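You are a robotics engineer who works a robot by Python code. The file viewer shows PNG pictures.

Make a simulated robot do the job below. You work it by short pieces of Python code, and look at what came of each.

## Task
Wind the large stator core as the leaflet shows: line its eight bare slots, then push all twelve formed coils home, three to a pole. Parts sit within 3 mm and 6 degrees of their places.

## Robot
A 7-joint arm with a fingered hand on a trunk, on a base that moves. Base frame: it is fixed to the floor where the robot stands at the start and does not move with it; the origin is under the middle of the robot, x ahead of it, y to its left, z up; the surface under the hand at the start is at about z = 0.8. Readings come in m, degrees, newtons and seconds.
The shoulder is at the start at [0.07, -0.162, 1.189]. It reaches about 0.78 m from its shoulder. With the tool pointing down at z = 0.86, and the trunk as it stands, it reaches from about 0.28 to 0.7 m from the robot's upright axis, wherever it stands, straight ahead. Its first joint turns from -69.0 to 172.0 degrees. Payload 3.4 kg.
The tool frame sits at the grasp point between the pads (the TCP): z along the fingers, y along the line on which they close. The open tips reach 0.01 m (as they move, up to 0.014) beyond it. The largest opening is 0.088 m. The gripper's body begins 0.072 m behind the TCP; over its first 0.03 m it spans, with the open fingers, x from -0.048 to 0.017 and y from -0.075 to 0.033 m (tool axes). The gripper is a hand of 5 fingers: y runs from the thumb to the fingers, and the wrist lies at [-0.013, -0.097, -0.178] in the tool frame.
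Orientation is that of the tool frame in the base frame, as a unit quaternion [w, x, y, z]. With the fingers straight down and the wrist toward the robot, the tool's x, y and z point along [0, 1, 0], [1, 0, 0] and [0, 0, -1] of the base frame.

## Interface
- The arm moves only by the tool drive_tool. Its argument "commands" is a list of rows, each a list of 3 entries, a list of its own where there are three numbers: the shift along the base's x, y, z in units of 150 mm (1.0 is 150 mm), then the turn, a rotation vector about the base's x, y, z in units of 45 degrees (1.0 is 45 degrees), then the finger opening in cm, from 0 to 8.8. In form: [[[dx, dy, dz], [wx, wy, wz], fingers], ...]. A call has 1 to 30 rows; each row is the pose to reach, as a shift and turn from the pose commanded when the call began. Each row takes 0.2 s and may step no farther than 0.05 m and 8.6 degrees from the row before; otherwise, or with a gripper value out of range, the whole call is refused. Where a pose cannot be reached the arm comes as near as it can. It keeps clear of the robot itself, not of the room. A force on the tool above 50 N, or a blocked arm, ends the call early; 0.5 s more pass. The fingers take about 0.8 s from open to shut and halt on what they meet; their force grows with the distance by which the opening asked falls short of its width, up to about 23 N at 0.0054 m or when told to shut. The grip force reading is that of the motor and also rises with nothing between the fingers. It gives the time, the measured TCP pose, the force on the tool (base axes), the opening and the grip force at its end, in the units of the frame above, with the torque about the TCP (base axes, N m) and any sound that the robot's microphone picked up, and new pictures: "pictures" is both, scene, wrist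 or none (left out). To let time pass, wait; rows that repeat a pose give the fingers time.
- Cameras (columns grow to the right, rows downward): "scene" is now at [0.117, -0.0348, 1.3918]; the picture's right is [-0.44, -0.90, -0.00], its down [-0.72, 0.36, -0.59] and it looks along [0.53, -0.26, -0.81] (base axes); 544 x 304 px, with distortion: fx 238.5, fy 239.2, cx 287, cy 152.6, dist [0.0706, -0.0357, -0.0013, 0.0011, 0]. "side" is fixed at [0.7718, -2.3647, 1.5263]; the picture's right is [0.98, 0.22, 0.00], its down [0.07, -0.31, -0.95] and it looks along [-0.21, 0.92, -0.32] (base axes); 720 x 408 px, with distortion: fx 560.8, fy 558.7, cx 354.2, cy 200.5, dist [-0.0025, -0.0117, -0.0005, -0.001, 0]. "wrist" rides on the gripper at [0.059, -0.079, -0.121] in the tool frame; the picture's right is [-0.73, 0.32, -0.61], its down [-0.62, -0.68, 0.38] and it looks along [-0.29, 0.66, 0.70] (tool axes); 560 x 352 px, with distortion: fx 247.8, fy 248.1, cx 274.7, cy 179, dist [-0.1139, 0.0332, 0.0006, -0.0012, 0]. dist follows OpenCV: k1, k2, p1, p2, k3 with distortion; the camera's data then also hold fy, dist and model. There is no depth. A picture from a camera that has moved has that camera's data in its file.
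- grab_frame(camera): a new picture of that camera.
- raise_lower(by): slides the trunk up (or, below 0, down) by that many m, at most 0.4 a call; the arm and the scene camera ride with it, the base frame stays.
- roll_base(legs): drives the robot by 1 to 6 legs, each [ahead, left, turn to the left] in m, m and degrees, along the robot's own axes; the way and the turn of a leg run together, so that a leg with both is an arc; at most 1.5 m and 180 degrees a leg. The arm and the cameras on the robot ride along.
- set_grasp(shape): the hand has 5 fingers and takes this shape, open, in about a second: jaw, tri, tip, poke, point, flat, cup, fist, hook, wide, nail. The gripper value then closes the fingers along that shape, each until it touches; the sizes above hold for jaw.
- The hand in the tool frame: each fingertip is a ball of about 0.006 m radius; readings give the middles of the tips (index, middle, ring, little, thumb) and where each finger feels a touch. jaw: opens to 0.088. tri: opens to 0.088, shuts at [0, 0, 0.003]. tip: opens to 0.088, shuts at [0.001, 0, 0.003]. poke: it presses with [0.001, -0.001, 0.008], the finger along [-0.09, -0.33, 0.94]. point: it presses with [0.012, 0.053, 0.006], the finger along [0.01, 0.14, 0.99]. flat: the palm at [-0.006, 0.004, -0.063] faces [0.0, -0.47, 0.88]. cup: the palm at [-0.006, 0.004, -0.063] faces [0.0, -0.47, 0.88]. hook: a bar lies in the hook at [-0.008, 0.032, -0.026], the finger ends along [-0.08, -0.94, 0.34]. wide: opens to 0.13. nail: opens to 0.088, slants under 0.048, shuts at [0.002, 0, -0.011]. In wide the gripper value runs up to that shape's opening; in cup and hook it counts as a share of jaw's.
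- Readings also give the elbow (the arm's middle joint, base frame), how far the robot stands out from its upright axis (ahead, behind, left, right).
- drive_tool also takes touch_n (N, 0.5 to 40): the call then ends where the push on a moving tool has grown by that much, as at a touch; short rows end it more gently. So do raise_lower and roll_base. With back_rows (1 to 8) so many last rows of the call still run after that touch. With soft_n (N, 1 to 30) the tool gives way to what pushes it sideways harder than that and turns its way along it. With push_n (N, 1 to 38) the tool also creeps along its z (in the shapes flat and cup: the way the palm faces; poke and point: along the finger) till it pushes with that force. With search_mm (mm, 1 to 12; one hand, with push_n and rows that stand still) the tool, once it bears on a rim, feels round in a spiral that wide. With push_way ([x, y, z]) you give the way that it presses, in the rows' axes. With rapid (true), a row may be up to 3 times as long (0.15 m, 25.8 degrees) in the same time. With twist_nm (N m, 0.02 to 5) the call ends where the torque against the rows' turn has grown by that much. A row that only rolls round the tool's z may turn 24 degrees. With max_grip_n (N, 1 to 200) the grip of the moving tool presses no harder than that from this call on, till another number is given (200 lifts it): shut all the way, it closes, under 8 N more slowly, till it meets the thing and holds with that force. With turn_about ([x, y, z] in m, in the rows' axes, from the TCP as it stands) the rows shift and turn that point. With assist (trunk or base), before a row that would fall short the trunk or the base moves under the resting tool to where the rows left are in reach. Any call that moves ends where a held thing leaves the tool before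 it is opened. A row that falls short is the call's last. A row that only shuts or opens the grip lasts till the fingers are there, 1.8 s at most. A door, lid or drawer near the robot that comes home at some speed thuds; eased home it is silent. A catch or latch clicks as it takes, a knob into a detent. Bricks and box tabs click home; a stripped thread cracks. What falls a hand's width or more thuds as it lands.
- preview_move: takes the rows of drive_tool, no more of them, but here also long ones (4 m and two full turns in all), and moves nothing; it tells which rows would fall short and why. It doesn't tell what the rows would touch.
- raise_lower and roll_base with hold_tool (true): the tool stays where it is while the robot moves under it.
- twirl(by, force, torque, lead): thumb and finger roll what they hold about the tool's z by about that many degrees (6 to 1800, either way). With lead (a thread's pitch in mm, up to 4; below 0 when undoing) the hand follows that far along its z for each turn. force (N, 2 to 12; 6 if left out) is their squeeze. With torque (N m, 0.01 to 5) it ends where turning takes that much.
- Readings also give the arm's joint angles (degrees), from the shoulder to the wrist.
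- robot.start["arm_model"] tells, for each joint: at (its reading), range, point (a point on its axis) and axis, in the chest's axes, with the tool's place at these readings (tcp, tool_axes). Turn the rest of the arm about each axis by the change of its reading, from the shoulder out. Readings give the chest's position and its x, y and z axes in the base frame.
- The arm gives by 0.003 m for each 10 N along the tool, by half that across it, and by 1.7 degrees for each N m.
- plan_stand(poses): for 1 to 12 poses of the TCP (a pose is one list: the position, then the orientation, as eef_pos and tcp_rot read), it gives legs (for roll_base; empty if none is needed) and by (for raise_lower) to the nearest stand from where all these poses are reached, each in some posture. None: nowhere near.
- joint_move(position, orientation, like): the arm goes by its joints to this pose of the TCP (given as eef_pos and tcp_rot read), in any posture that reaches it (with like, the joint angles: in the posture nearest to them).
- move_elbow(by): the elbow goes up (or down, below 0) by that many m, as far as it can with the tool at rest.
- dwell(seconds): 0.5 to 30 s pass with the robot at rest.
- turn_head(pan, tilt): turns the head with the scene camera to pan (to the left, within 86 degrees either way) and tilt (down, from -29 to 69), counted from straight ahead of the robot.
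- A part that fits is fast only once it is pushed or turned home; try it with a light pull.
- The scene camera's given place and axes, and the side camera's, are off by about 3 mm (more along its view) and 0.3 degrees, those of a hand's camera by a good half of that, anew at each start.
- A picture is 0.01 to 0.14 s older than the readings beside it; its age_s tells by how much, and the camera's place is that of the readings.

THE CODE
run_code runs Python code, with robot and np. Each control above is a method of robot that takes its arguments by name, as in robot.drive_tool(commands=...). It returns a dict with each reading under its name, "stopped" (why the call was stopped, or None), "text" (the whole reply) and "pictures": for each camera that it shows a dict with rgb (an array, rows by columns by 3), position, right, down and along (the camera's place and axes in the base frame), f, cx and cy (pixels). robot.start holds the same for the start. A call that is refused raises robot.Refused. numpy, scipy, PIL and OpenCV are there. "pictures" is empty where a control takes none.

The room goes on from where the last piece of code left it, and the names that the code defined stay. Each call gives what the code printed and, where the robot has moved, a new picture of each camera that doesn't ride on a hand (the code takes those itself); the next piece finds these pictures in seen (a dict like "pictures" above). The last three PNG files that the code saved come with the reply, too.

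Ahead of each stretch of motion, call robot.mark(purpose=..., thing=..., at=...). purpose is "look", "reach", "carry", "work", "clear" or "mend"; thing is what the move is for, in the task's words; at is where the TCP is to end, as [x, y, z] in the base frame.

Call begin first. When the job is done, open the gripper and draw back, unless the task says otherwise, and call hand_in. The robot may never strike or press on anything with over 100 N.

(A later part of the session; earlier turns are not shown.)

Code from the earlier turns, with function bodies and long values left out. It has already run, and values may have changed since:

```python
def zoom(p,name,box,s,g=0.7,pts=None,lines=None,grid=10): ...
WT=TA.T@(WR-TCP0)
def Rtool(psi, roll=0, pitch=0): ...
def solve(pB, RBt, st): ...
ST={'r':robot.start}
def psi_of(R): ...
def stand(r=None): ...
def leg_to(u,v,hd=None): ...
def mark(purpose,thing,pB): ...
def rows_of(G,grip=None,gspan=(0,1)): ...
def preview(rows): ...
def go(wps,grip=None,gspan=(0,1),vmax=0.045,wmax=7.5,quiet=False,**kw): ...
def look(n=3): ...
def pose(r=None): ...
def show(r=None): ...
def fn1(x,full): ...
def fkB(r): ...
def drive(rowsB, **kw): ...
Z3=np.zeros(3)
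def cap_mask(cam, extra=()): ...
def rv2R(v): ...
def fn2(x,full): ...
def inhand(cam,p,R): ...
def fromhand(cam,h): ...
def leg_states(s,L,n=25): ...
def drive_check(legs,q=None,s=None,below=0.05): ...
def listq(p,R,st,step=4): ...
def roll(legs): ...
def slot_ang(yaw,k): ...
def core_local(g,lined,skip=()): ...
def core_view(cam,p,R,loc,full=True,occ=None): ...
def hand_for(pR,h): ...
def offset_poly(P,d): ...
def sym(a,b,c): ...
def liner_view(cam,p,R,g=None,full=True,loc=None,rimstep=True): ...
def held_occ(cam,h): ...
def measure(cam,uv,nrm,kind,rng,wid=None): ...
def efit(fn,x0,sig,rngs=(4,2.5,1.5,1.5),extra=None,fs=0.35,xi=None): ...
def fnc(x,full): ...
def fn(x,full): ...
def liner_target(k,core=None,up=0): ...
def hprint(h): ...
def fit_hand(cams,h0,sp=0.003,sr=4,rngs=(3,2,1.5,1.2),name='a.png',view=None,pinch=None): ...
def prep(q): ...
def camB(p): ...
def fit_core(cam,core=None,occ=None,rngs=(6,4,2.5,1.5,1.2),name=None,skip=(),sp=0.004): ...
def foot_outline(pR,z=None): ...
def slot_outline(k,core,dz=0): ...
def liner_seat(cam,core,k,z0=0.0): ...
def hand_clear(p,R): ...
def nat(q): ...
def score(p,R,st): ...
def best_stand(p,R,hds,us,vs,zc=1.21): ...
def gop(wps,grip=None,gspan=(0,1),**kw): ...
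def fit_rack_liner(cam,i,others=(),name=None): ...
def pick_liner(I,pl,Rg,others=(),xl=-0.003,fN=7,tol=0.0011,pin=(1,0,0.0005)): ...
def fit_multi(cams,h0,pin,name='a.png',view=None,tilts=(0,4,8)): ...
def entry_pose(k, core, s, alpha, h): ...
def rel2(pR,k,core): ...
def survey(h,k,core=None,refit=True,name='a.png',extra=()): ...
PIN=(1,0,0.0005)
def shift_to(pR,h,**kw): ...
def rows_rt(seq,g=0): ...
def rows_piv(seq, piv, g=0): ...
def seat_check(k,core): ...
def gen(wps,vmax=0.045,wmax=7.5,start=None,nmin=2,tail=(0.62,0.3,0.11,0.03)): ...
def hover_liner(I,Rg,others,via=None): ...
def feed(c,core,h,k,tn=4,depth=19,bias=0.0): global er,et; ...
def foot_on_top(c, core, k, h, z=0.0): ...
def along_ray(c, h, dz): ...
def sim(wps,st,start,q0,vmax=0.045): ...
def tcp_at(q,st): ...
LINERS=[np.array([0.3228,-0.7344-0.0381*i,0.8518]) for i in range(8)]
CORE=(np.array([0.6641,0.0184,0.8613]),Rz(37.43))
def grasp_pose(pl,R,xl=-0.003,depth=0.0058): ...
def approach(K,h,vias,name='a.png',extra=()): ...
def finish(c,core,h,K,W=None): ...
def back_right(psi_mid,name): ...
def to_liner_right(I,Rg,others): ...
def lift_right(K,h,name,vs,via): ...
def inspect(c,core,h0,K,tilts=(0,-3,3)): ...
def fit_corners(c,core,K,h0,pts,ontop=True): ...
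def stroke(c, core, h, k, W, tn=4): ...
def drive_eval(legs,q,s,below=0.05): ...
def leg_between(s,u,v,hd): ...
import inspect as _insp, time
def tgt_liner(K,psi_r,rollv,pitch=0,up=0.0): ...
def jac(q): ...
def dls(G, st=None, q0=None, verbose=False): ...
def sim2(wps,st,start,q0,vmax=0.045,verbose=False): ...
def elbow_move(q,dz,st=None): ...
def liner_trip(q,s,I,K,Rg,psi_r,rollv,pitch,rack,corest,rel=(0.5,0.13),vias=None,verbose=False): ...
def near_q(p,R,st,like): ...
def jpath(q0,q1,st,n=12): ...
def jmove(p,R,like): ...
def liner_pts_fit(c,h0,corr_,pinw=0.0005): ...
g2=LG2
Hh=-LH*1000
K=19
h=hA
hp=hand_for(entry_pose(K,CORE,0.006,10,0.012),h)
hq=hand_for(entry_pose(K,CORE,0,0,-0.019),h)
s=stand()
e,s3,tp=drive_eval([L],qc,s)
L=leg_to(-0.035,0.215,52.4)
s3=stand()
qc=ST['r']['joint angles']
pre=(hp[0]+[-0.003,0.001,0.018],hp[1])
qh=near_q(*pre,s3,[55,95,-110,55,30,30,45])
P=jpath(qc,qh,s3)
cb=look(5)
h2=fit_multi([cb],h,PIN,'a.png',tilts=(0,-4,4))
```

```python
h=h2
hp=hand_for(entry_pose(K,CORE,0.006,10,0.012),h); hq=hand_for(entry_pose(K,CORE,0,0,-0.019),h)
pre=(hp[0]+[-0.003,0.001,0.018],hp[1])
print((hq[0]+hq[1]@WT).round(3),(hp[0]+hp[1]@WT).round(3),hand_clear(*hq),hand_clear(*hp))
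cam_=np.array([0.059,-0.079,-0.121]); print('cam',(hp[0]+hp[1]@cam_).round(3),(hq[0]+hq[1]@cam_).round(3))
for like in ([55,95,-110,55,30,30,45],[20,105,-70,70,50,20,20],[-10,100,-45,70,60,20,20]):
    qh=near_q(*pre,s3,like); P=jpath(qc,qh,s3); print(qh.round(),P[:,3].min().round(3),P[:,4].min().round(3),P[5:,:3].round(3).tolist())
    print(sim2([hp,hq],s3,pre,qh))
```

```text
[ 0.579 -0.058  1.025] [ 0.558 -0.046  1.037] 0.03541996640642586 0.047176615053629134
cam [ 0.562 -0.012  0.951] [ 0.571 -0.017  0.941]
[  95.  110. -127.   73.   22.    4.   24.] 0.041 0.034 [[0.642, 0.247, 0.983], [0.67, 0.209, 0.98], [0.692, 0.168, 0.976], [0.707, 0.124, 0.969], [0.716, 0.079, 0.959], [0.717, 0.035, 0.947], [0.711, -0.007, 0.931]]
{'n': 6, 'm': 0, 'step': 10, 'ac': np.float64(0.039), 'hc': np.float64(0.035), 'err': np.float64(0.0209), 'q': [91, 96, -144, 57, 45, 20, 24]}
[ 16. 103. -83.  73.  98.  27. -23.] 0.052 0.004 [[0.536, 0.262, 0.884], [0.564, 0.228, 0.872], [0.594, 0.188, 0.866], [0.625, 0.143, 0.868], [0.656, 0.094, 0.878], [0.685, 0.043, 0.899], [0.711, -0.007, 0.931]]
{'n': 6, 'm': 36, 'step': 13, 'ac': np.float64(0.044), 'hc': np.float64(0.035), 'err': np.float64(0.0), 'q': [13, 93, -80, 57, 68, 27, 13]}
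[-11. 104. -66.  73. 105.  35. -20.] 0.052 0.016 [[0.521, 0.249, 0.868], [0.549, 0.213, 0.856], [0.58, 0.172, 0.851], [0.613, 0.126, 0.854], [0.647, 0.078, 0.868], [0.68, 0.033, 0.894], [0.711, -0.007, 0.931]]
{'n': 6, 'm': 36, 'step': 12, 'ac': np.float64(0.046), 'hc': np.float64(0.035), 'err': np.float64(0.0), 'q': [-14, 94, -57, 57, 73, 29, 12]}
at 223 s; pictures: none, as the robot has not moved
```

```python
qs,m,cl,el=solve(*pre,s3)
for i in np.where((m>8)&(qs[:,2]<0)&(qs[:,4]>-30))[0]:
    P=jpath(qc,qs[i],s3)
    if P[:,2].min()<0.915: continue
    a=sim2([hp,hq],s3,pre,qs[i]); print(qs[i].round().astype(int),'ac %.3f hc %.3f zmax %.3f z@box %.3f'%(P[:,3].min(),P[:,4].min(),P[:,2].max(),P[5,2]),a)
p0,R0=pose()
rng=np.random.default_rng(0); res=[]
t0=time.time()
for it in range(60):
    v1=(np.array([0.56,0.18,0.98])+rng.normal(0,[0.03,0.05,0.01]),Rtool(66+rng.normal()*12,-25+rng.normal()*12,-3+rng.normal()*10))
    a=sim2([v1,(hp[0]+[-0.008,0.003,0.025],hp[1]),hp,hq],s3,(p0,R0),qc)
    res.append((min(a['m'],12)-a['step']*0.3+a['ac']*100-a['err']*1000-a['n']*0.2,v1[0].round(3),a,v1))
res.sort(key=lambda x:-x[0])
for r_ in res[:5]: print(r_[:3])
print(time.time()-t0)
```

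```text
[ 129  121 -129   73   88  -21  -67] ac 0.040 hc 0.040 zmax 1.030 z@box 1.029 {'n': 6, 'm': 9, 'step': 8, 'ac': np.float64(0.039), 'hc': np.float64(0.035), 'err': np.float64(0.0), 'q': [150, 123, -136, 57, 94, -36, -82]}
[ 131  122 -129   73   86  -23  -68] ac 0.041 hc 0.040 zmax 1.037 z@box 1.036 {'n': 6, 'm': 10, 'step': 7, 'ac': np.float64(0.039), 'hc': np.float64(0.035), 'err': np.float64(0.0), 'q': [151, 123, -135, 57, 93, -36, -82]}
[ 133  123 -129   73   84  -25  -68] ac 0.041 hc 0.040 zmax 1.045 z@box 1.044 {'n': 6, 'm': 11, 'step': 7, 'ac': np.float64(0.039), 'hc': np.float64(0.035), 'err': np.float64(0.0), 'q': [151, 123, -135, 57, 92, -37, -82]}
[ 136  124 -128   73   82  -26  -68] ac 0.042 hc 0.040 zmax 1.052 z@box 1.051 {'n': 6, 'm': 11, 'step': 6, 'ac': np.float64(0.04), 'hc': np.float64(0.035), 'err': np.float64(0.0), 'q': [152, 123, -135, 57, 91, -37, -82]}
[ 138  125 -127   73   81  -28  -69] ac 0.042 hc 0.039 zmax 1.059 z@box 1.058 {'n': 6, 'm': 12, 'step': 6, 'ac': np.float64(0.04), 'hc': np.float64(0.035), 'err': np.float64(0.0), 'q': [152, 124, -134, 57, 91, -37, -82]}
[ 140  126 -127   73   79  -30  -70] ac 0.043 hc 0.039 zmax 1.067 z@box 1.065 {'n': 6, 'm': 12, 'step': 6, 'ac': np.float64(0.04), 'hc': np.float64(0.035), 'err': np.float64(0.0), 'q': [152, 124, -134, 57, 90, -38, -82]}
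[ 142  127 -126   73   77  -32  -71] ac 0.043 hc 0.039 zmax 1.074 z@box 1.073 {'n': 6, 'm': 13, 'step': 6, 'ac': np.float64(0.04), 'hc': np.float64(0.035), 'err': np.float64(0.0), 'q': [153, 124, -134, 57, 90, -38, -82]}
[ 145  128 -125   73   76  -34  -71] ac 0.044 hc 0.039 zmax 1.081 z@box 1.080 {'n': 6, 'm': 13, 'step': 6, 'ac': np.float64(0.04), 'hc': np.float64(0.035), 'err': np.float64(0.0), 'q': [153, 124, -133, 57, 89, -38, -82]}
[ 147  129 -124   73   74  -36  -72] ac 0.039 hc 0.040 zmax 1.088 z@box 1.087 {'n': 6, 'm': 13, 'step': 6, 'ac': np.float64(0.04), 'hc': np.float64(0.035), 'err': np.float64(0.0), 'q': [153, 124, -133, 57, 89, -39, -82]}
[ 149  130 -123   73   73  -38  -73] ac 0.035 hc 0.040 zmax 1.096 z@box 1.094 {'n': 6, 'm': 13, 'step': 6, 'ac': np.float64(0.041), 'hc': np.float64(0.035), 'err': np.float64(0.0), 'q': [154, 125, -133, 57, 88, -39, -82]}
[ 151  131 -123   73   71  -40  -74] ac 0.030 hc 0.040 zmax 1.103 z@box 1.102 {'n': 6, 'm': 14, 'step': 6, 'ac': np.float64(0.041), 'hc': np.float64(0.035), 'err': np.float64(0.0), 'q': [154, 125, -133, 57, 88, -39, -82]}
[ 153  132 -122   73   69  -41  -75] ac 0.026 hc 0.040 zmax 1.110 z@box 1.109 {'n': 6, 'm': 14, 'step': 6, 'ac': np.float64(0.041), 'hc': np.float64(0.035), 'err': np.float64(0.0), 'q': [154, 125, -133, 57, 88, -39, -82]}
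[ 155  133 -121   73   68  -43  -76] ac 0.022 hc 0.040 zmax 1.117 z@box 1.116 {'n': 6, 'm': 14, 'step': 6, 'ac': np.float64(0.041), 'hc': np.float64(0.035), 'err': np.float64(0.0), 'q': [154, 125, -132, 57, 87, -40, -82]}
[ 157  133 -120   73   66  -45  -77] ac 0.018 hc 0.040 zmax 1.124 z@box 1.124 {'n': 6, 'm': 14, 'step': 6, 'ac': np.float64(0.041), 'hc': np.float64(0.035), 'err': np.float64(0.0), 'q': [155, 125, -132, 57, 87, -40, -82]}
[ 159  134 -119   73   65  -47  -78] ac 0.014 hc 0.040 zmax 1.131 z@box 1.131 {'n': 6, 'm': 13, 'step': 6, 'ac': np.float64(0.041), 'hc': np.float64(0.035), 'err': np.float64(0.0), 'q': [155, 125, -132, 57, 86, -40, -82]}
[ 161  135 -118   73   63  -48  -79] ac 0.011 hc 0.040 zmax 1.138 z@box 1.138 {'n': 6, 'm': 11, 'step': 6, 'ac': np.float64(0.041), 'hc': np.float64(0.035), 'err': np.float64(0.0), 'q': [155, 125, -132, 57, 86, -40, -82]}
[ 103  112 -129   73  144   -4 -102] ac 0.041 hc 0.040 zmax 0.991 z@box 0.968 {'n': 6, 'm': 0, 'step': 11, 'ac': np.float64(0.035), 'hc': np.float64(0.035), 'err': np.float64(0.0124), 'q': [132, 112, -147, 57, 132, -21, -95]}
[ 106  113 -130   73  126   -6  -87] ac 0.040 hc 0.040 zmax 0.991 z@box 0.973 {'n': 6, 'm': 0, 'step': 11, 'ac': np.float64(0.036), 'hc': np.float64(0.035), 'err': np.float64(0.0), 'q': [136, 114, -145, 57, 122, -24, -90]}
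[ 109  114 -130   73  115   -7  -79] ac 0.040 hc 0.040 zmax 0.991 z@box 0.980 {'n': 6, 'm': 3, 'step': 11, 'ac': np.float64(0.036), 'hc': np.float64(0.035), 'err': np.float64(0.0), 'q': [140, 117, -143, 57, 112, -27, -86]}
[ 112  115 -130   73  108   -9  -74] ac 0.040 hc 0.040 zmax 0.991 z@box 0.987 {'n': 6, 'm': 4, 'step': 11, 'ac': np.float64(0.037), 'hc': np.float64(0.035), 'err': np.float64(0.0), 'q': [143, 119, -141, 57, 106, -29, -84]}
[ 115  116 -130   73  103  -11  -71] ac 0.040 hc 0.040 zmax 0.994 z@box 0.994 {'n': 6, 'm': 5, 'step': 11, 'ac': np.float64(0.037), 'hc': np.float64(0.035), 'err': np.float64(0.0), 'q': [145, 120, -139, 57, 102, -31, -83]}
[ 118  117 -130   73   99  -13  -69] ac 0.040 hc 0.040 zmax 1.001 z@box 1.001 {'n': 6, 'm': 6, 'step': 10, 'ac': np.float64(0.037), 'hc': np.float64(0.035), 'err': np.float64(0.0), 'q': [146, 121, -138, 57, 100, -32, -83]}
[ 121  118 -130   73   96  -15  -68] ac 0.040 hc 0.040 zmax 1.008 z@box 1.008 {'n': 6, 'm': 7, 'step': 10, 'ac': np.float64(0.038), 'hc': np.float64(0.035), 'err': np.float64(0.0), 'q': [148, 121, -138, 57, 98, -33, -82]}
[ 123  119 -130   73   93  -17  -67] ac 0.040 hc 0.040 zmax 1.015 z@box 1.015 {'n': 6, 'm': 8, 'step': 9, 'ac': np.float64(0.038), 'hc': np.float64(0.035), 'err': np.float64(0.0), 'q': [148, 122, -137, 57, 96, -34, -82]}
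[ 126  120 -130   73   90  -19  -67] ac 0.040 hc 0.040 zmax 1.022 z@box 1.022 {'n': 6, 'm': 9, 'step': 8, 'ac': np.float64(0.038), 'hc': np.float64(0.035), 'err': np.float64(0.0), 'q': [149, 122, -136, 57, 95, -35, -82]}
[  77  106 -120   73   74   10  -19] ac 0.044 hc 0.028 zmax 0.991 z@box 0.936 {'n': 6, 'm': 18, 'step': 14, 'ac': np.float64(0.042), 'hc': np.float64(0.035), 'err': np.float64(0.0), 'q': [62, 94, -123, 57, 59, 24, 17]}
[  82  107 -122   73   68    8  -15] ac 0.043 hc 0.037 zmax 0.991 z@box 0.944 {'n': 6, 'm': 14, 'step': 13, 'ac': np.float64(0.042), 'hc': np.float64(0.035), 'err': np.float64(0.0), 'q': [64, 94, -124, 57, 58, 24, 17]}
[  87  108 -124   73   59    7   -9] ac 0.043 hc 0.040 zmax 0.991 z@box 0.953 {'n': 6, 'm': 8, 'step': 12, 'ac': np.float64(0.041), 'hc': np.float64(0.035), 'err': np.float64(0.0), 'q': [67, 94, -127, 57, 57, 23, 18]}
[  91  109 -126   73   45    5    3] ac 0.042 hc 0.040 zmax 0.991 z@box 0.965 {'n': 6, 'm': 3, 'step': 9, 'ac': np.float64(0.041), 'hc': np.float64(0.035), 'err': np.float64(0.0), 'q': [74, 95, -133, 57, 55, 23, 19]}
[  95  110 -127   73   22    4   24] ac 0.041 hc 0.034 zmax 0.991 z@box 0.983 {'n': 6, 'm': 0, 'step': 10, 'ac': np.float64(0.039), 'hc': np.float64(0.035), 'err': np.float64(0.0209), 'q': [91, 96, -144, 57, 45, 20, 24]}
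[  99  111 -128   73   -9    4   53] ac 0.041 hc 0.023 zmax 1.009 z@box 1.009 {'n': 6, 'm': 0, 'step': 10, 'ac': np.float64(0.038), 'hc': np.float64(0.035), 'err': np.float64(0.0496), 'q': [117, 105, -147, 57, -4, 16, 57]}
(np.float64(7.999999999999999), array([0.604, 0.178, 0.976]), {'n': 16, 'm': 13, 'step': 17, 'ac': np.float64(0.043), 'hc': np.float64(0.035), 'err': np.float64(0.0), 'q': [41, 93, -105, 57, 63, 25, 15]})
(np.float64(5.7), array([0.569, 0.105, 0.986]), {'n': 16, 'm': 10, 'step': 18, 'ac': np.float64(0.043), 'hc': np.float64(0.035), 'err': np.float64(0.0), 'q': [54, 94, -116, 57, 61, 24, 16]})
(np.float64(3.4000000000000004), array([0.609, 0.226, 0.991]), {'n': 16, 'm': 9, 'step': 22, 'ac': np.float64(0.042), 'hc': np.float64(0.035), 'err': np.float64(0.0), 'q': [67, 94, -127, 57, 57, 23, 18]})
(np.float64(1.8000000000000007), array([0.592, 0.134, 0.988]), {'n': 16, 'm': 6, 'step': 17, 'ac': np.float64(0.041), 'hc': np.float64(0.035), 'err': np.float64(0.0), 'q': [71, 94, -130, 57, 56, 23, 18]})
(np.float64(1.6000000000000005), array([0.6  , 0.219, 0.983]), {'n': 16, 'm': 7, 'step': 21, 'ac': np.float64(0.041), 'hc': np.float64(0.035), 'err': np.float64(0.0), 'q': [70, 94, -130, 57, 56, 23, 18]})
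12.218564748764038
at 223 s; pictures: none, as the robot has not moved
```

```python
v1=res[0][3]; dn=v1[1].T@np.array([0,0,-1.]); print(psi_of(v1[1]),-np.degrees(np.arcsin(dn[0])),np.degrees(np.arcsin(dn[1])))
W=[v1,(hp[0]+[-0.008,0.003,0.025],hp[1]),hp]
print(sim2(W+[hq],s3,(p0,R0),qc,verbose=True))
for it in range(6):
    v2=(v1[0]+rng.normal(0,0.004,3),rv2R(rng.normal(0,1.2,3))@v1[1]); print(sim2([v2]+W[1:]+[hq],s3,(p0,R0),qc))
preview(rows_of(gen(W)))
```

```text
66.83900705832235 -14.861334635491408 6.700355043286715
[0.462 0.333 0.99 ] [ 51  90 -60 131  62 -58  23] m 13 step 4 ac 0.139 err 0.0000
[0.491 0.308 0.989] [ 50  95 -61 126  66 -53  16] m 17 step 6 ac 0.132 err 0.0000
[0.522 0.276 0.987] [ 49  99 -62 120  72 -47   7] m 23 step 8 ac 0.118 err 0.0000
[0.552 0.243 0.984] [ 48 102 -64 114  79 -42  -2] m 30 step 9 ac 0.107 err 0.0000
[0.581 0.209 0.98 ] [ 48 104 -67 107  86 -38 -12] m 36 step 10 ac 0.100 err 0.0000
[0.607 0.173 0.976] [ 48 106 -71 100  94 -34 -23] m 41 step 11 ac 0.097 err 0.0000
[0.629 0.135 0.972] [ 49 108 -76  96  98 -28 -30] m 39 step 7 ac 0.099 err 0.0000
[0.649 0.095 0.968] [ 50 110 -83  93  99 -17 -34] m 36 step 10 ac 0.108 err 0.0000
[0.665 0.059 0.963] [ 51 111 -89  91  98  -6 -35] m 36 step 11 ac 0.112 err 0.0000
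[0.682 0.025 0.955] [ 48 110 -95  86  98   7 -35] m 37 step 13 ac 0.079 err 0.0000
[ 0.706 -0.006  0.937] [  49  105 -103   76   92   18  -27] m 42 step 10 ac 0.052 err 0.0000
[ 0.714 -0.009  0.896] [  46   97 -108   65   86   24  -15] m 39 step 12 ac 0.046 err 0.0000
[ 0.715 -0.009  0.885] [  43   94 -106   60   73   24    3] m 40 step 17 ac 0.045 err 0.0000
[ 0.715 -0.009  0.882] [  42   94 -106   58   66   25   11] m 37 step 8 ac 0.044 err 0.0000
[ 0.715 -0.009  0.882] [  41   93 -105   57   64   25   14] m 37 step 3 ac 0.043 err 0.0000
[ 0.715 -0.009  0.881] [  41   93 -105   57   63   25   15] m 36 step 0 ac 0.043 err 0.0000
{'n': 16, 'm': 13, 'step': 17, 'ac': np.float64(0.043), 'hc': np.float64(0.035), 'err': np.float64(0.0), 'q': [41, 93, -105, 57, 63, 25, 15]}
{'n': 16, 'm': 9, 'step': 22, 'ac': np.float64(0.042), 'hc': np.float64(0.035), 'err': np.float64(0.0), 'q': [67, 94, -127, 57, 57, 23, 18]}
{'n': 16, 'm': 5, 'step': 45, 'ac': np.float64(0.037), 'hc': np.float64(0.035), 'err': np.float64(0.0), 'q': [143, 119, -141, 57, 105, -30, -84]}
{'n': 16, 'm': 13, 'step': 18, 'ac': np.float64(0.043), 'hc': np.float64(0.035), 'err': np.float64(0.0), 'q': [55, 94, -117, 57, 60, 24, 16]}
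{'n': 16, 'm': 10, 'step': 24, 'ac': np.float64(0.042), 'hc': np.float64(0.035), 'err': np.float64(0.0), 'q': [66, 94, -127, 57, 57, 23, 18]}
{'n': 16, 'm': 13, 'step': 25, 'ac': np.float64(0.042), 'hc': np.float64(0.035), 'err': np.float64(0.0), 'q': [65, 94, -125, 57, 58, 23, 17]}
{'n': 16, 'm': 13, 'step': 18, 'ac': np.float64(0.043), 'hc': np.float64(0.035), 'err': np.float64(0.0), 'q': [53, 94, -115, 57, 61, 24, 16]}
preview: every row is in reach
at 223 s; pictures: scene, side
```

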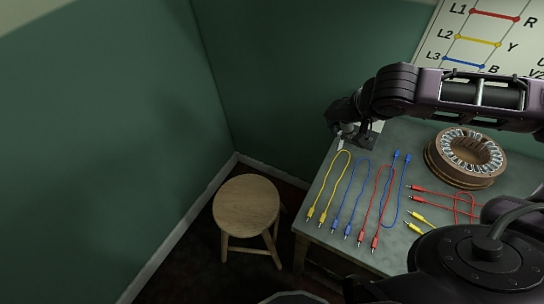

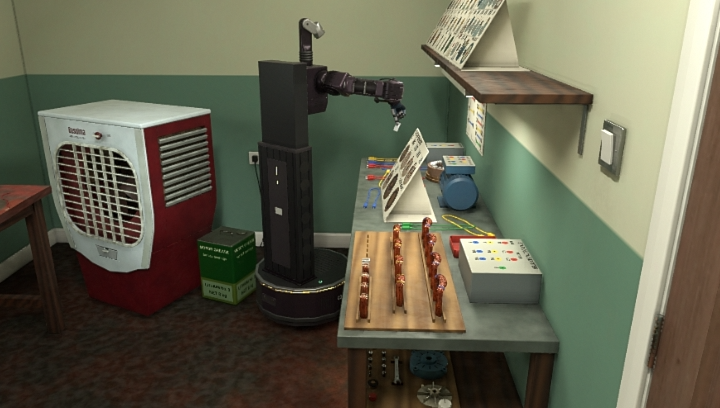

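```python
r=go(W)
c,core,h=survey(h,K,name='a.png')
zoom(c,'b.png',(0,0,560,352),2.2,g=0.8,grid=50); print(c['r']['fingertips'])
```

```text
t 227.1 stop None | p [ 0.7139 -0.0086  0.9128] psi 57.3 z [ 0.626 -0.275 -0.73 ] | F [0.3 0.1 0.3] | w 0.0052 gf 7.3 | q [52, 101, -109, 71, 91, 21, -26] | st [-0.029  0.21  52.587  1.209]
    {'touch': [[-0.0002, 0.0035, 0.0029], None, None, None, [0.0013, -0.0088, 0.0024]]}
core n 382 rms 0.18 [0.6652 0.0184 0.8616] yaw 37.51 [0.0017 0.0006]
n 65 rms 0.16 top in tool [-11.    -0.77   2.8 ] bottom [13.11 -4.77 38.21] axis [-0.56   0.093 -0.823] out [-0.826  0.008  0.563]
front foot (out,aside,up) mm [ 5.27  1.55 12.  ] rot [ 2.83 -8.32 -3.25]
[[0.0008, 0.0062, 0.0032], [-0.0072, -0.0019, -0.0492], [-0.0214, -0.0043, -0.054], [-0.0311, -0.0046, -0.0592], [0.001, -0.0083, 0.0021]]
at 227 s; pictures: scene, side, a.png, b.png
```

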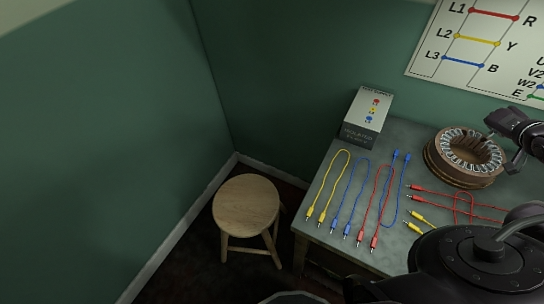

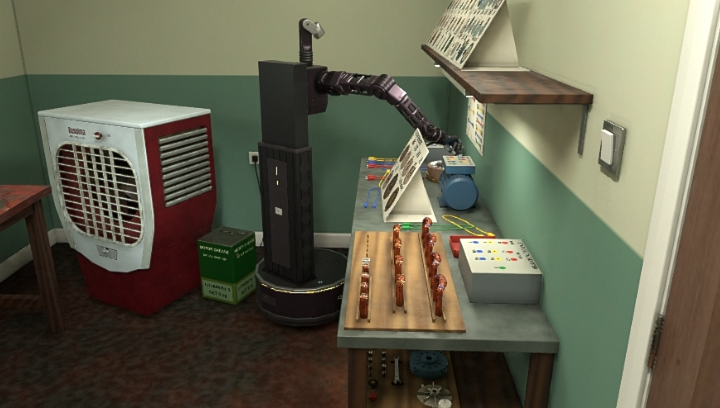

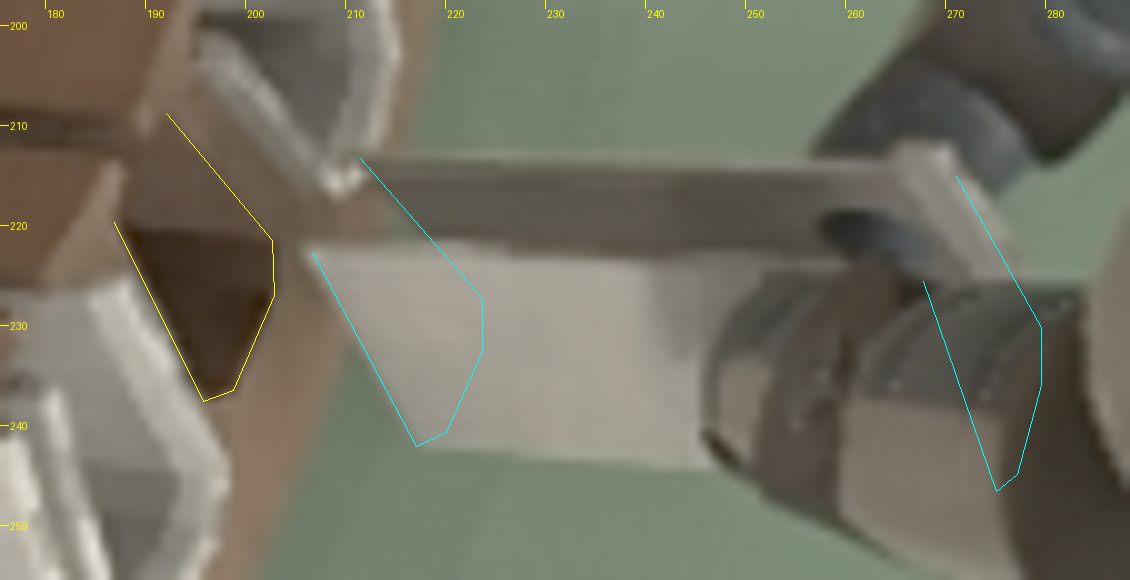

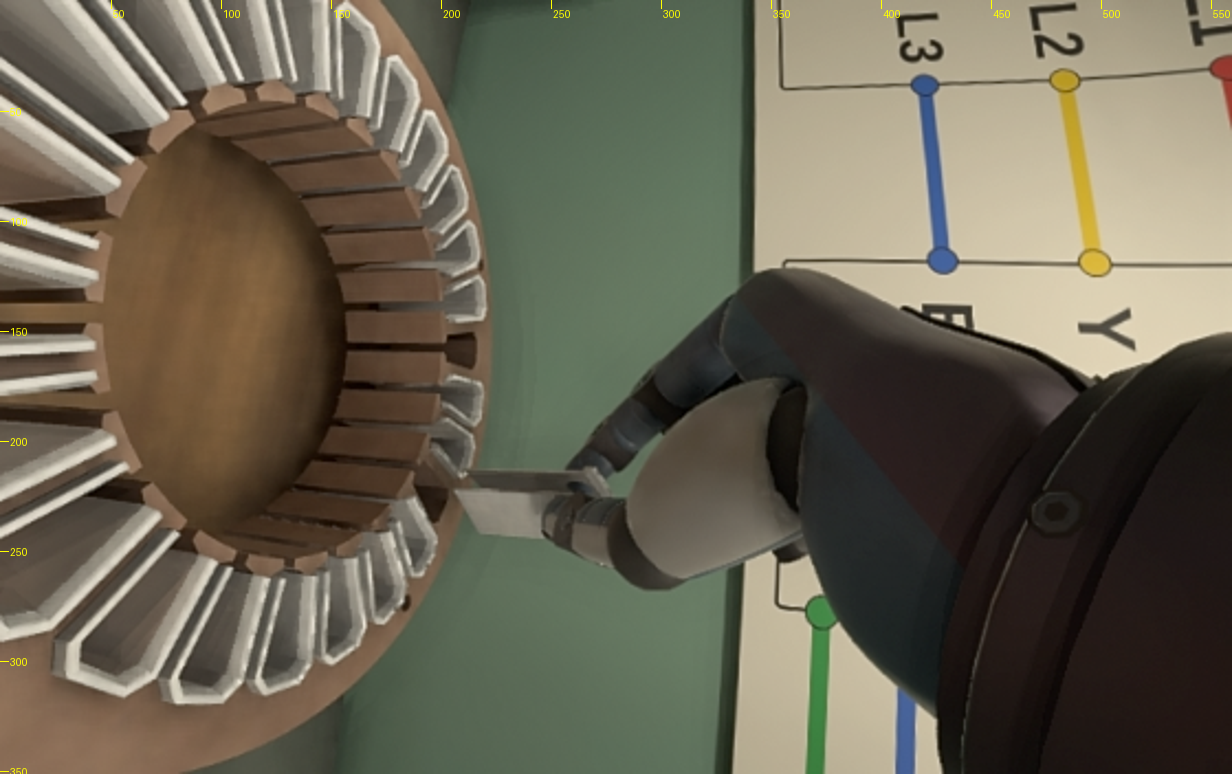

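```python
h=fit_multi([c],h,PIN,'b.png',tilts=(0,-2,2)); rel2(fromhand(c,h),K,core)
hp2=hand_for(entry_pose(K,core,0.0065,10,0.002),h); hq=hand_for(entry_pose(K,core,0,0,-0.019),h)
print(sim2([hp2,hq],stand(),pose(),ST['r']['joint angles']),(hp2[0]+hp2[1]@WT).round(3))
```

```text
n 65 rms 0.16 top in tool [-11.05  -0.74   2.91] bottom [13.07 -4.73 38.3 ] axis [-0.561  0.093 -0.823] out [-0.826  0.006  0.564]
front foot (out,aside,up) mm [ 5.36  1.63 11.96] rot [ 2.86 -8.28 -3.39]
{'n': 6, 'm': 36, 'step': 15, 'ac': np.float64(0.042), 'hc': np.float64(0.037), 'err': np.float64(0.0), 'q': [43, 93, -106, 57, 57, 25, 15]} [ 0.56  -0.047  1.029]
at 227 s; pictures: b.png
```

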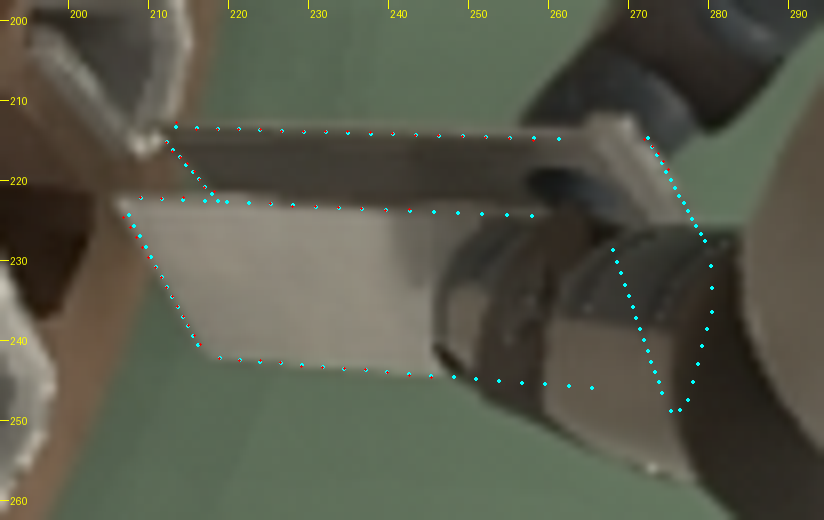

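```python
zoom(c,'a.png',(198,204,290,252),12,g=0.7,grid=5)
```

```text
at 227 s; pictures: a.png
```

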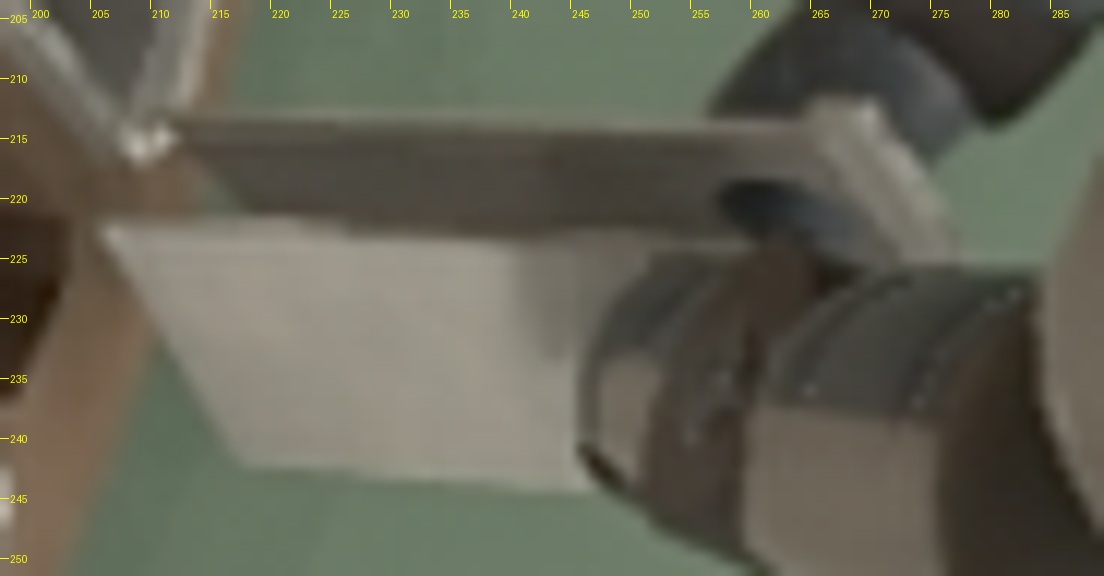

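```python
cor=[((g2['wfx'],g2['wfy'],Hh),(211,213.2)),((g2['wfx'],-g2['wfy'],Hh),(205.7,222.6)),((g2['wcx'],-g2['wcy'],Hh),(217.2,242.2)),((-13.85,5.3,0),(270.5,211.8)),((-13.85,5.3,-2.6),(265.5,211.7))]
h1=liner_pts_fit(c,h,cor); hprint(h1); rel2(fromhand(c,h1),K,core)
h3=fit_multi([c],h1,PIN,'b.png',tilts=(0,)); rel2(fromhand(c,h3),K,core)
h4=fit_multi([c],h3,None,None,tilts=(0,)); rel2(fromhand(c,h4),K,core)
```

```text
[ 0.0013  0.0002 -0.0003  0.1577 -2.0781  0.1612] [-0.2  0.2  0.5  0.  -0.3 -0.2 -1.1 -0.1  1.1  0.1]
top in tool [-9.77 -0.55  2.58] bottom [13.07 -4.57 38.81] axis [-0.531  0.094 -0.842] out [-0.846  0.002  0.533]
front foot (out,aside,up) mm [ 5.8   1.94 11.15] rot [  2.77 -10.32  -3.86]
n 65 rms 0.16 top in tool [-11.02  -0.76   2.89] bottom [13.06 -4.72 38.31] axis [-0.56   0.092 -0.823] out [-0.827  0.006  0.563]
front foot (out,aside,up) mm [ 5.37  1.63 11.95] rot [ 2.89 -8.35 -3.39]
n 65 rms 0.15 top in tool [-10.59  -1.41   1.9 ] bottom [13.3  -5.06 37.48] axis [-0.555  0.085 -0.827] out [-0.83   0.013  0.558]
front foot (out,aside,up) mm [ 4.63  1.19 12.26] rot [ 3.27 -8.71 -3.  ]
at 227 s; pictures: b.png
```

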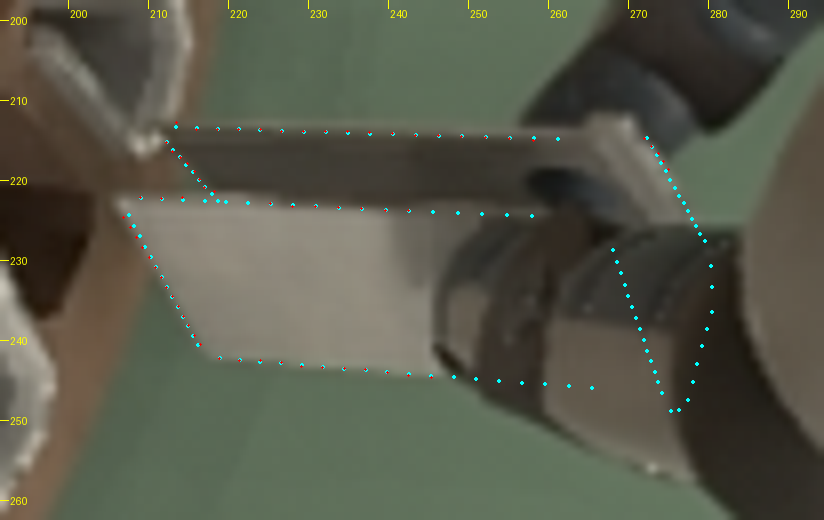

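```python
h=h3
mark('work','slot liner 7 into its slot',hq[0])
shift_to(entry_pose(K,core,0.0065,10,0.002),h)
c,core,_=survey(h,K,core,refit=False,name='a.png')
hn=fit_multi([c],h,PIN,'b.png',tilts=(0,)); rel2(fromhand(c,hn),K,core)
```

```text
t 228.0 stop None | p [ 0.7132 -0.0081  0.9012] psi 60.5 z [ 0.634 -0.287 -0.718] | F [ 0.5  0.6 -0.7] | w 0.0051 gf 6.9 | q [51, 99, -109, 69, 86, 21, -24] | st [-0.029  0.21  52.582  1.209]
    {'touch': [[-0.0005, 0.0025, 0.0028], None, None, None, [0.0009, -0.0079, 0.0028]]}
core n 375 rms 0.17 [0.6652 0.0188 0.8609] yaw 37.46 [0.0013 0.0033]
front foot (out,aside,up) mm [ 5.66 -0.61  1.12] rot [-0.12 -9.59  0.03]
n 64 rms 0.21 top in tool [-10.62  -0.72   2.85] bottom [13.28 -4.62 38.4 ] axis [-0.556  0.091 -0.826] out [-0.83  -0.011  0.557]
front foot (out,aside,up) mm [ 5.58 -0.25  0.85] rot [ 0.05 -9.89 -0.96]
at 228 s; pictures: scene, side, a.png, b.png
```

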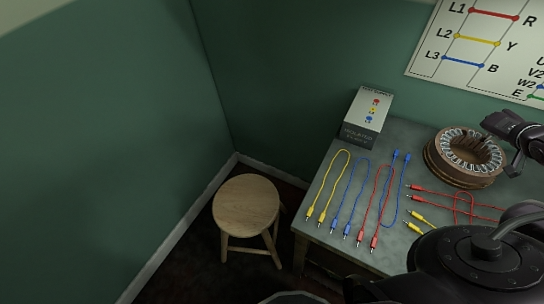

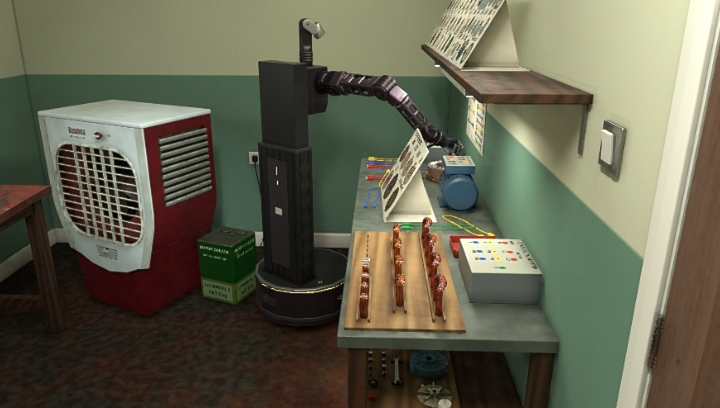

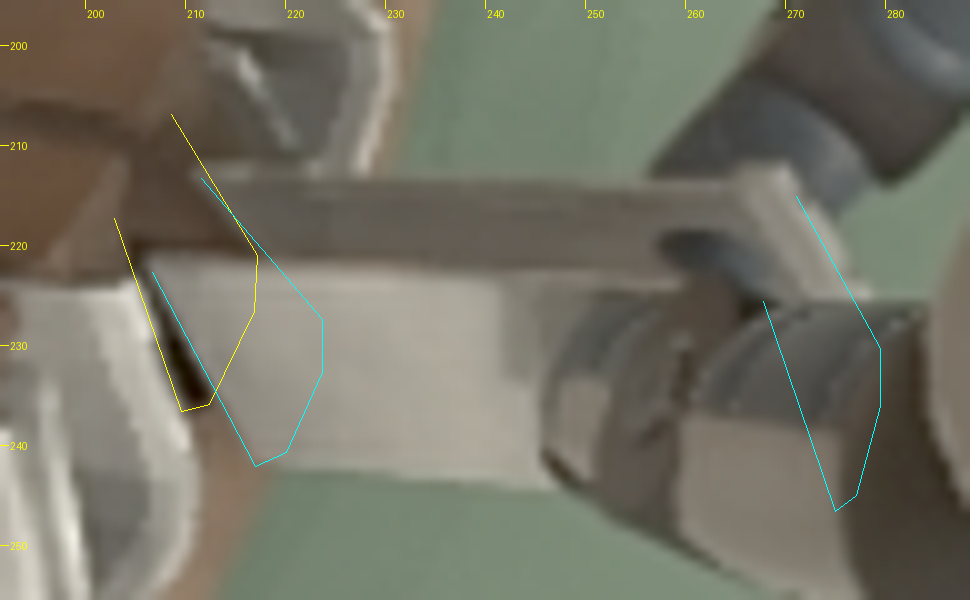

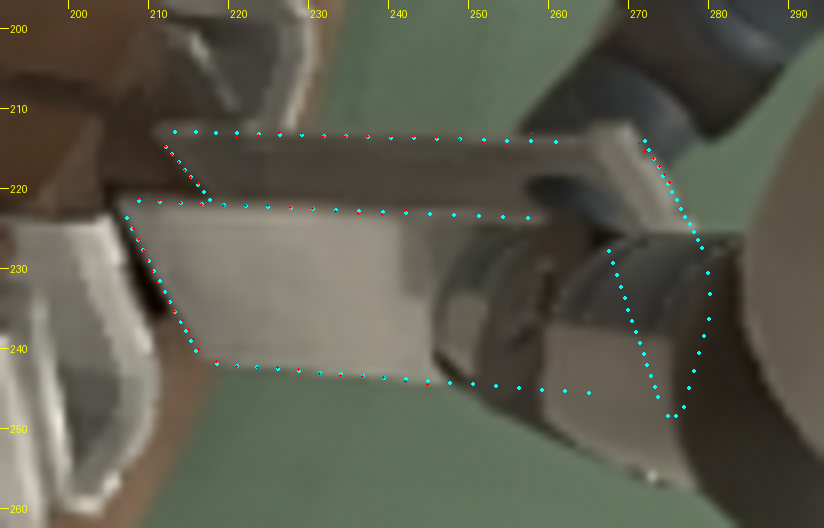

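```python
h=hn
FEED2=[(5.4,0,-0.2,-10),(4.8,0,-1.4,-10),(3.5,0,-1.8,-10),(1.7,0,-1.8,-10),(0.0,0,-1.8,-9.5),(-0.8,0,-1.8,-8),(-0.9,0,-2.0,-6),(-0.7,0,-2.5,-3.8),(-0.4,0,-3.8,-2),(-0.1,0,-6.5,-1),(0,0,-11,-0.5),(0,0,-15.5,-0.5),(0,0,-19,-0.5)]
r=stroke(c,core,h,K,FEED2)
c,core,_=survey(h,K,core,refit=False,name='a.png')
```

```text
t 231.4 stop stopped in row 13: the force on the tool changed by as much as was asked; the commanded pose now lies on the row's line, as far along as the tool got | p [ 0.7133 -0.0085  0.8838] psi 60.6 z [ 0.53  -0.215 -0.82 ] | F [ 1.3 -0.   0.3] | w 0.0053 gf 6.9 | q [40, 95, -102, 59, 58, 25, 14] | st [-0.028  0.211 52.582  1.209]
    {'touch': [[-0.0002, 0.0033, 0.0023], None, None, None, [-0.0015, -0.0071, 0.0012]], 'stopped in row 13': "the force on the tool changed by as much as was asked; the commanded pose now lies on the row's line, as far along as the tool got"}
core n 373 rms 0.18 [0.6636 0.0177 0.8609] yaw 37.55 [-0.0004  0.0021]
front foot (out,aside,up) mm [  0.33   1.1  -16.67] rot [-0.01 -0.56 -0.14]
at 231 s; pictures: scene, side, a.png
```

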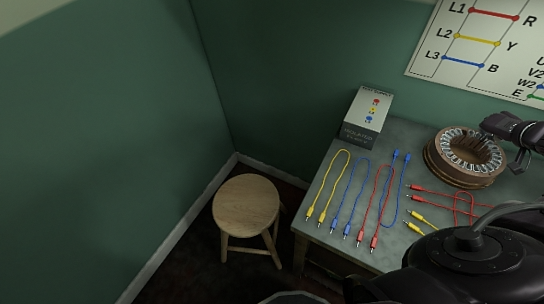

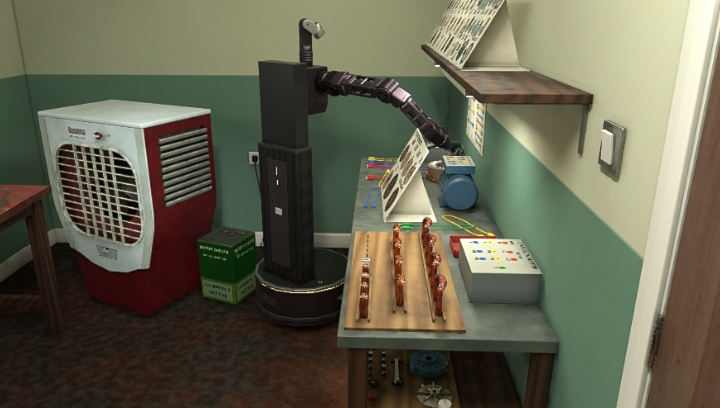

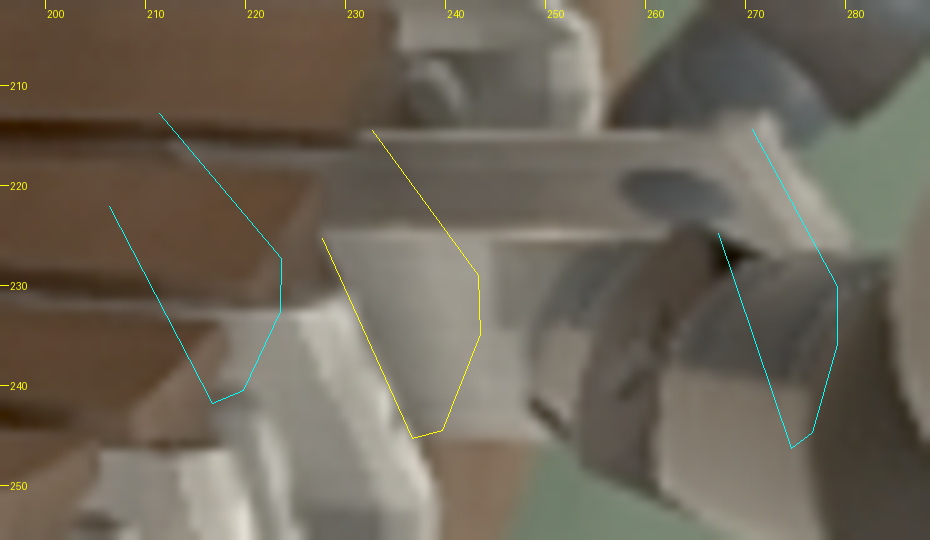

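```python
drive([(Z3,Z3,2.0)]); x=seat_check(K,core)
```

```text
t 233.4 stop None | p [ 0.7137 -0.0091  0.8858] psi 60.4 z [ 0.529 -0.214 -0.821] | F [0.2 0.2 0.4] | w 0.0204 gf 0.0 | q [40, 95, -102, 59, 58, 25, 14] | st [-0.028  0.21  52.582  1.209]
    {'mean force': [0.48, -0.1, 0.14]}
core n 385 rms 0.19 [0.6647 0.0175 0.8624] yaw 37.41 [0.0006 0.0008]
slot 19 offset mm [ 0.03 -0.05  0.13] n 24 rms 0.14
at 233 s; pictures: scene, side, a.png
```

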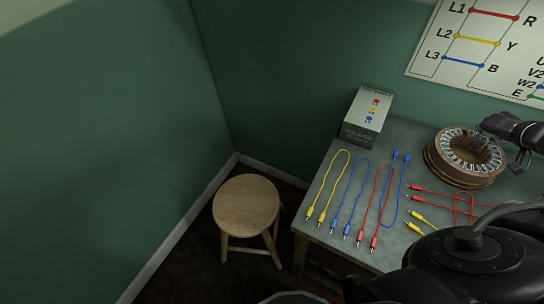

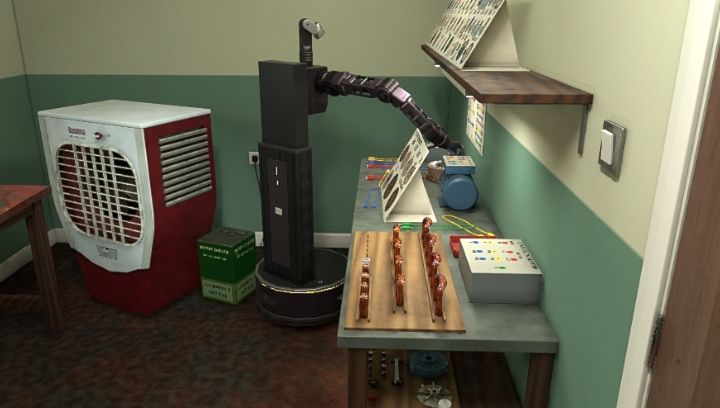

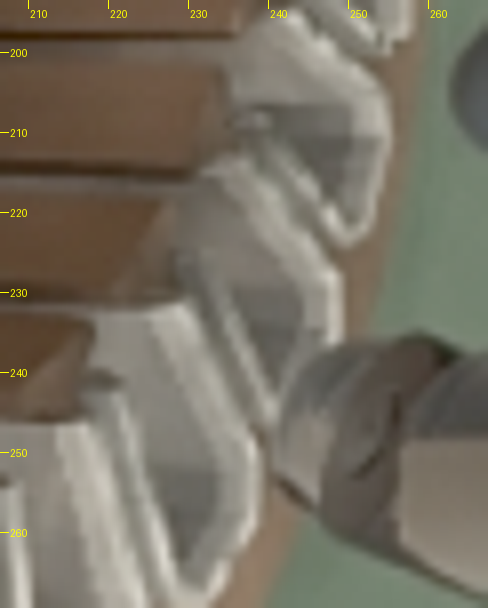

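```python
cw=look(5); C23=cw
zoom(cw,'a.png',(0,0,560,352),2.2,g=0.8,grid=20)
def tgt_rad(K,rollv):
    Rg=Rtool(0,rollv,0); pl=np.zeros(3); gp,_=grasp_pose(pl,Rg,-0.0032); h=(Rg.T@(pl-gp),Rg.T)
    return h,hand_for(entry_pose(K,CORE,0.006,10,0.012),h),hand_for(entry_pose(K,CORE,0,0,-0.019),h)
s=stand(); p0,R0=pose(); q=ST['r']['joint angles']
for rollv in (-10,-18):
  Rg=Rtool(0,rollv,0); h,hp,hq=tgt_rad(22,rollv); print('roll',rollv,'hc',hand_clear(*hq),hand_clear(*hp))
  for cpsi in (-25,-45):
    carry=(np.array([s[0]+0.44,s[1]-0.31,0.99]),Rtool(cpsi,-8))
    W=[(p0+[-0.005,0,0.035],R0),((0.53,0.03,0.985),Rtool((cpsi+40)/2,-14)),carry]
    a=sim2(W,s,(p0,R0),q); print(cpsi,'out',a)
    for u,dv in ((-0.17,0.33),(-0.22,0.3)):
        L=leg_to(u,LINERS[7][1]+dv,52.4); e,s2,tp=drive_eval([L],a['q'],s,below=0.012)
        gp=grasp_pose(LINERS[7],Rg)[0]; b=sim2([(gp+[0,0,0.05],Rg),(gp,Rg)],s2,tp,a['q']); print('   ',u,dv,e,b)
```

```text
roll -10 hc 0.006943377560338249 0.018293741920245354
-25 out {'n': 17, 'm': 0, 'step': 12, 'ac': np.float64(0.039), 'hc': np.float64(0.04), 'err': np.float64(0.0411), 'q': [47, 147, -107, 131, 32, -36, 103]}
    -0.17 0.33 {'clr': 0.032, 'umax': -0.028, 'tin': 0.13} {'n': 9, 'm': 0, 'step': 9, 'ac': np.float64(0.134), 'hc': np.float64(0.056), 'err': np.float64(0.0), 'q': [73, 131, -133, 105, 0, -21, 100]}
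    -0.22 0.3 {'clr': 0.035, 'umax': -0.028, 'tin': 0.126} {'n': 9, 'm': 1, 'step': 8, 'ac': np.float64(0.134), 'hc': np.float64(0.056), 'err': np.float64(0.0), 'q': [69, 121, -128, 101, 7, -23, 102]}
-45 out {'n': 19, 'm': 1, 'step': 14, 'ac': np.float64(0.039), 'hc': np.float64(0.04), 'err': np.float64(0.0), 'q': [55, 146, -101, 132, 46, -58, 106]}
    -0.17 0.33 {'clr': 0.039, 'umax': -0.028, 'tin': 0.13} {'n': 11, 'm': 0, 'step': 9, 'ac': np.float64(0.134), 'hc': np.float64(0.056), 'err': np.float64(0.0), 'q': [76, 133, -133, 105, 6, -21, 92]}
    -0.22 0.3 {'clr': 0.04, 'umax': -0.028, 'tin': 0.126} {'n': 11, 'm': 1, 'step': 8, 'ac': np.float64(0.134), 'hc': np.float64(0.056), 'err': np.float64(0.0), 'q': [74, 124, -129, 101, 13, -24, 92]}
roll -18 hc 0.009226647160997747 0.021364265654838732
-25 out {'n': 17, 'm': 0, 'step': 12, 'ac': np.float64(0.039), 'hc': np.float64(0.04), 'err': np.float64(0.0411), 'q': [47, 147, -107, 131, 32, -36, 103]}
    -0.17 0.33 {'clr': 0.032, 'umax': -0.028, 'tin': 0.13} {'n': 9, 'm': 1, 'step': 8, 'ac': np.float64(0.131), 'hc': np.float64(0.053), 'err': np.float64(0.0), 'q': [68, 126, -133, 109, -4, -33, 106]}
    -0.22 0.3 {'clr': 0.035, 'umax': -0.028, 'tin': 0.126} {'n': 9, 'm': 2, 'step': 7, 'ac': np.float64(0.131), 'hc': np.float64(0.053), 'err': np.float64(0.0), 'q': [60, 116, -125, 105, 5, -34, 107]}
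-45 out {'n': 19, 'm': 1, 'step': 14, 'ac': np.float64(0.039), 'hc': np.float64(0.04), 'err': np.float64(0.0), 'q': [55, 146, -101, 132, 46, -58, 106]}
    -0.17 0.33 {'clr': 0.039, 'umax': -0.028, 'tin': 0.13} {'n': 11, 'm': 1, 'step': 8, 'ac': np.float64(0.131), 'hc': np.float64(0.053), 'err': np.float64(0.0), 'q': [71, 128, -133, 109, 0, -33, 99]}
    -0.22 0.3 {'clr': 0.04, 'umax': -0.028, 'tin': 0.126} {'n': 11, 'm': 1, 'step': 8, 'ac': np.float64(0.131), 'hc': np.float64(0.053), 'err': np.float64(0.0), 'q': [67, 119, -127, 105, 8, -34, 99]}
at 233 s; pictures: a.png
```

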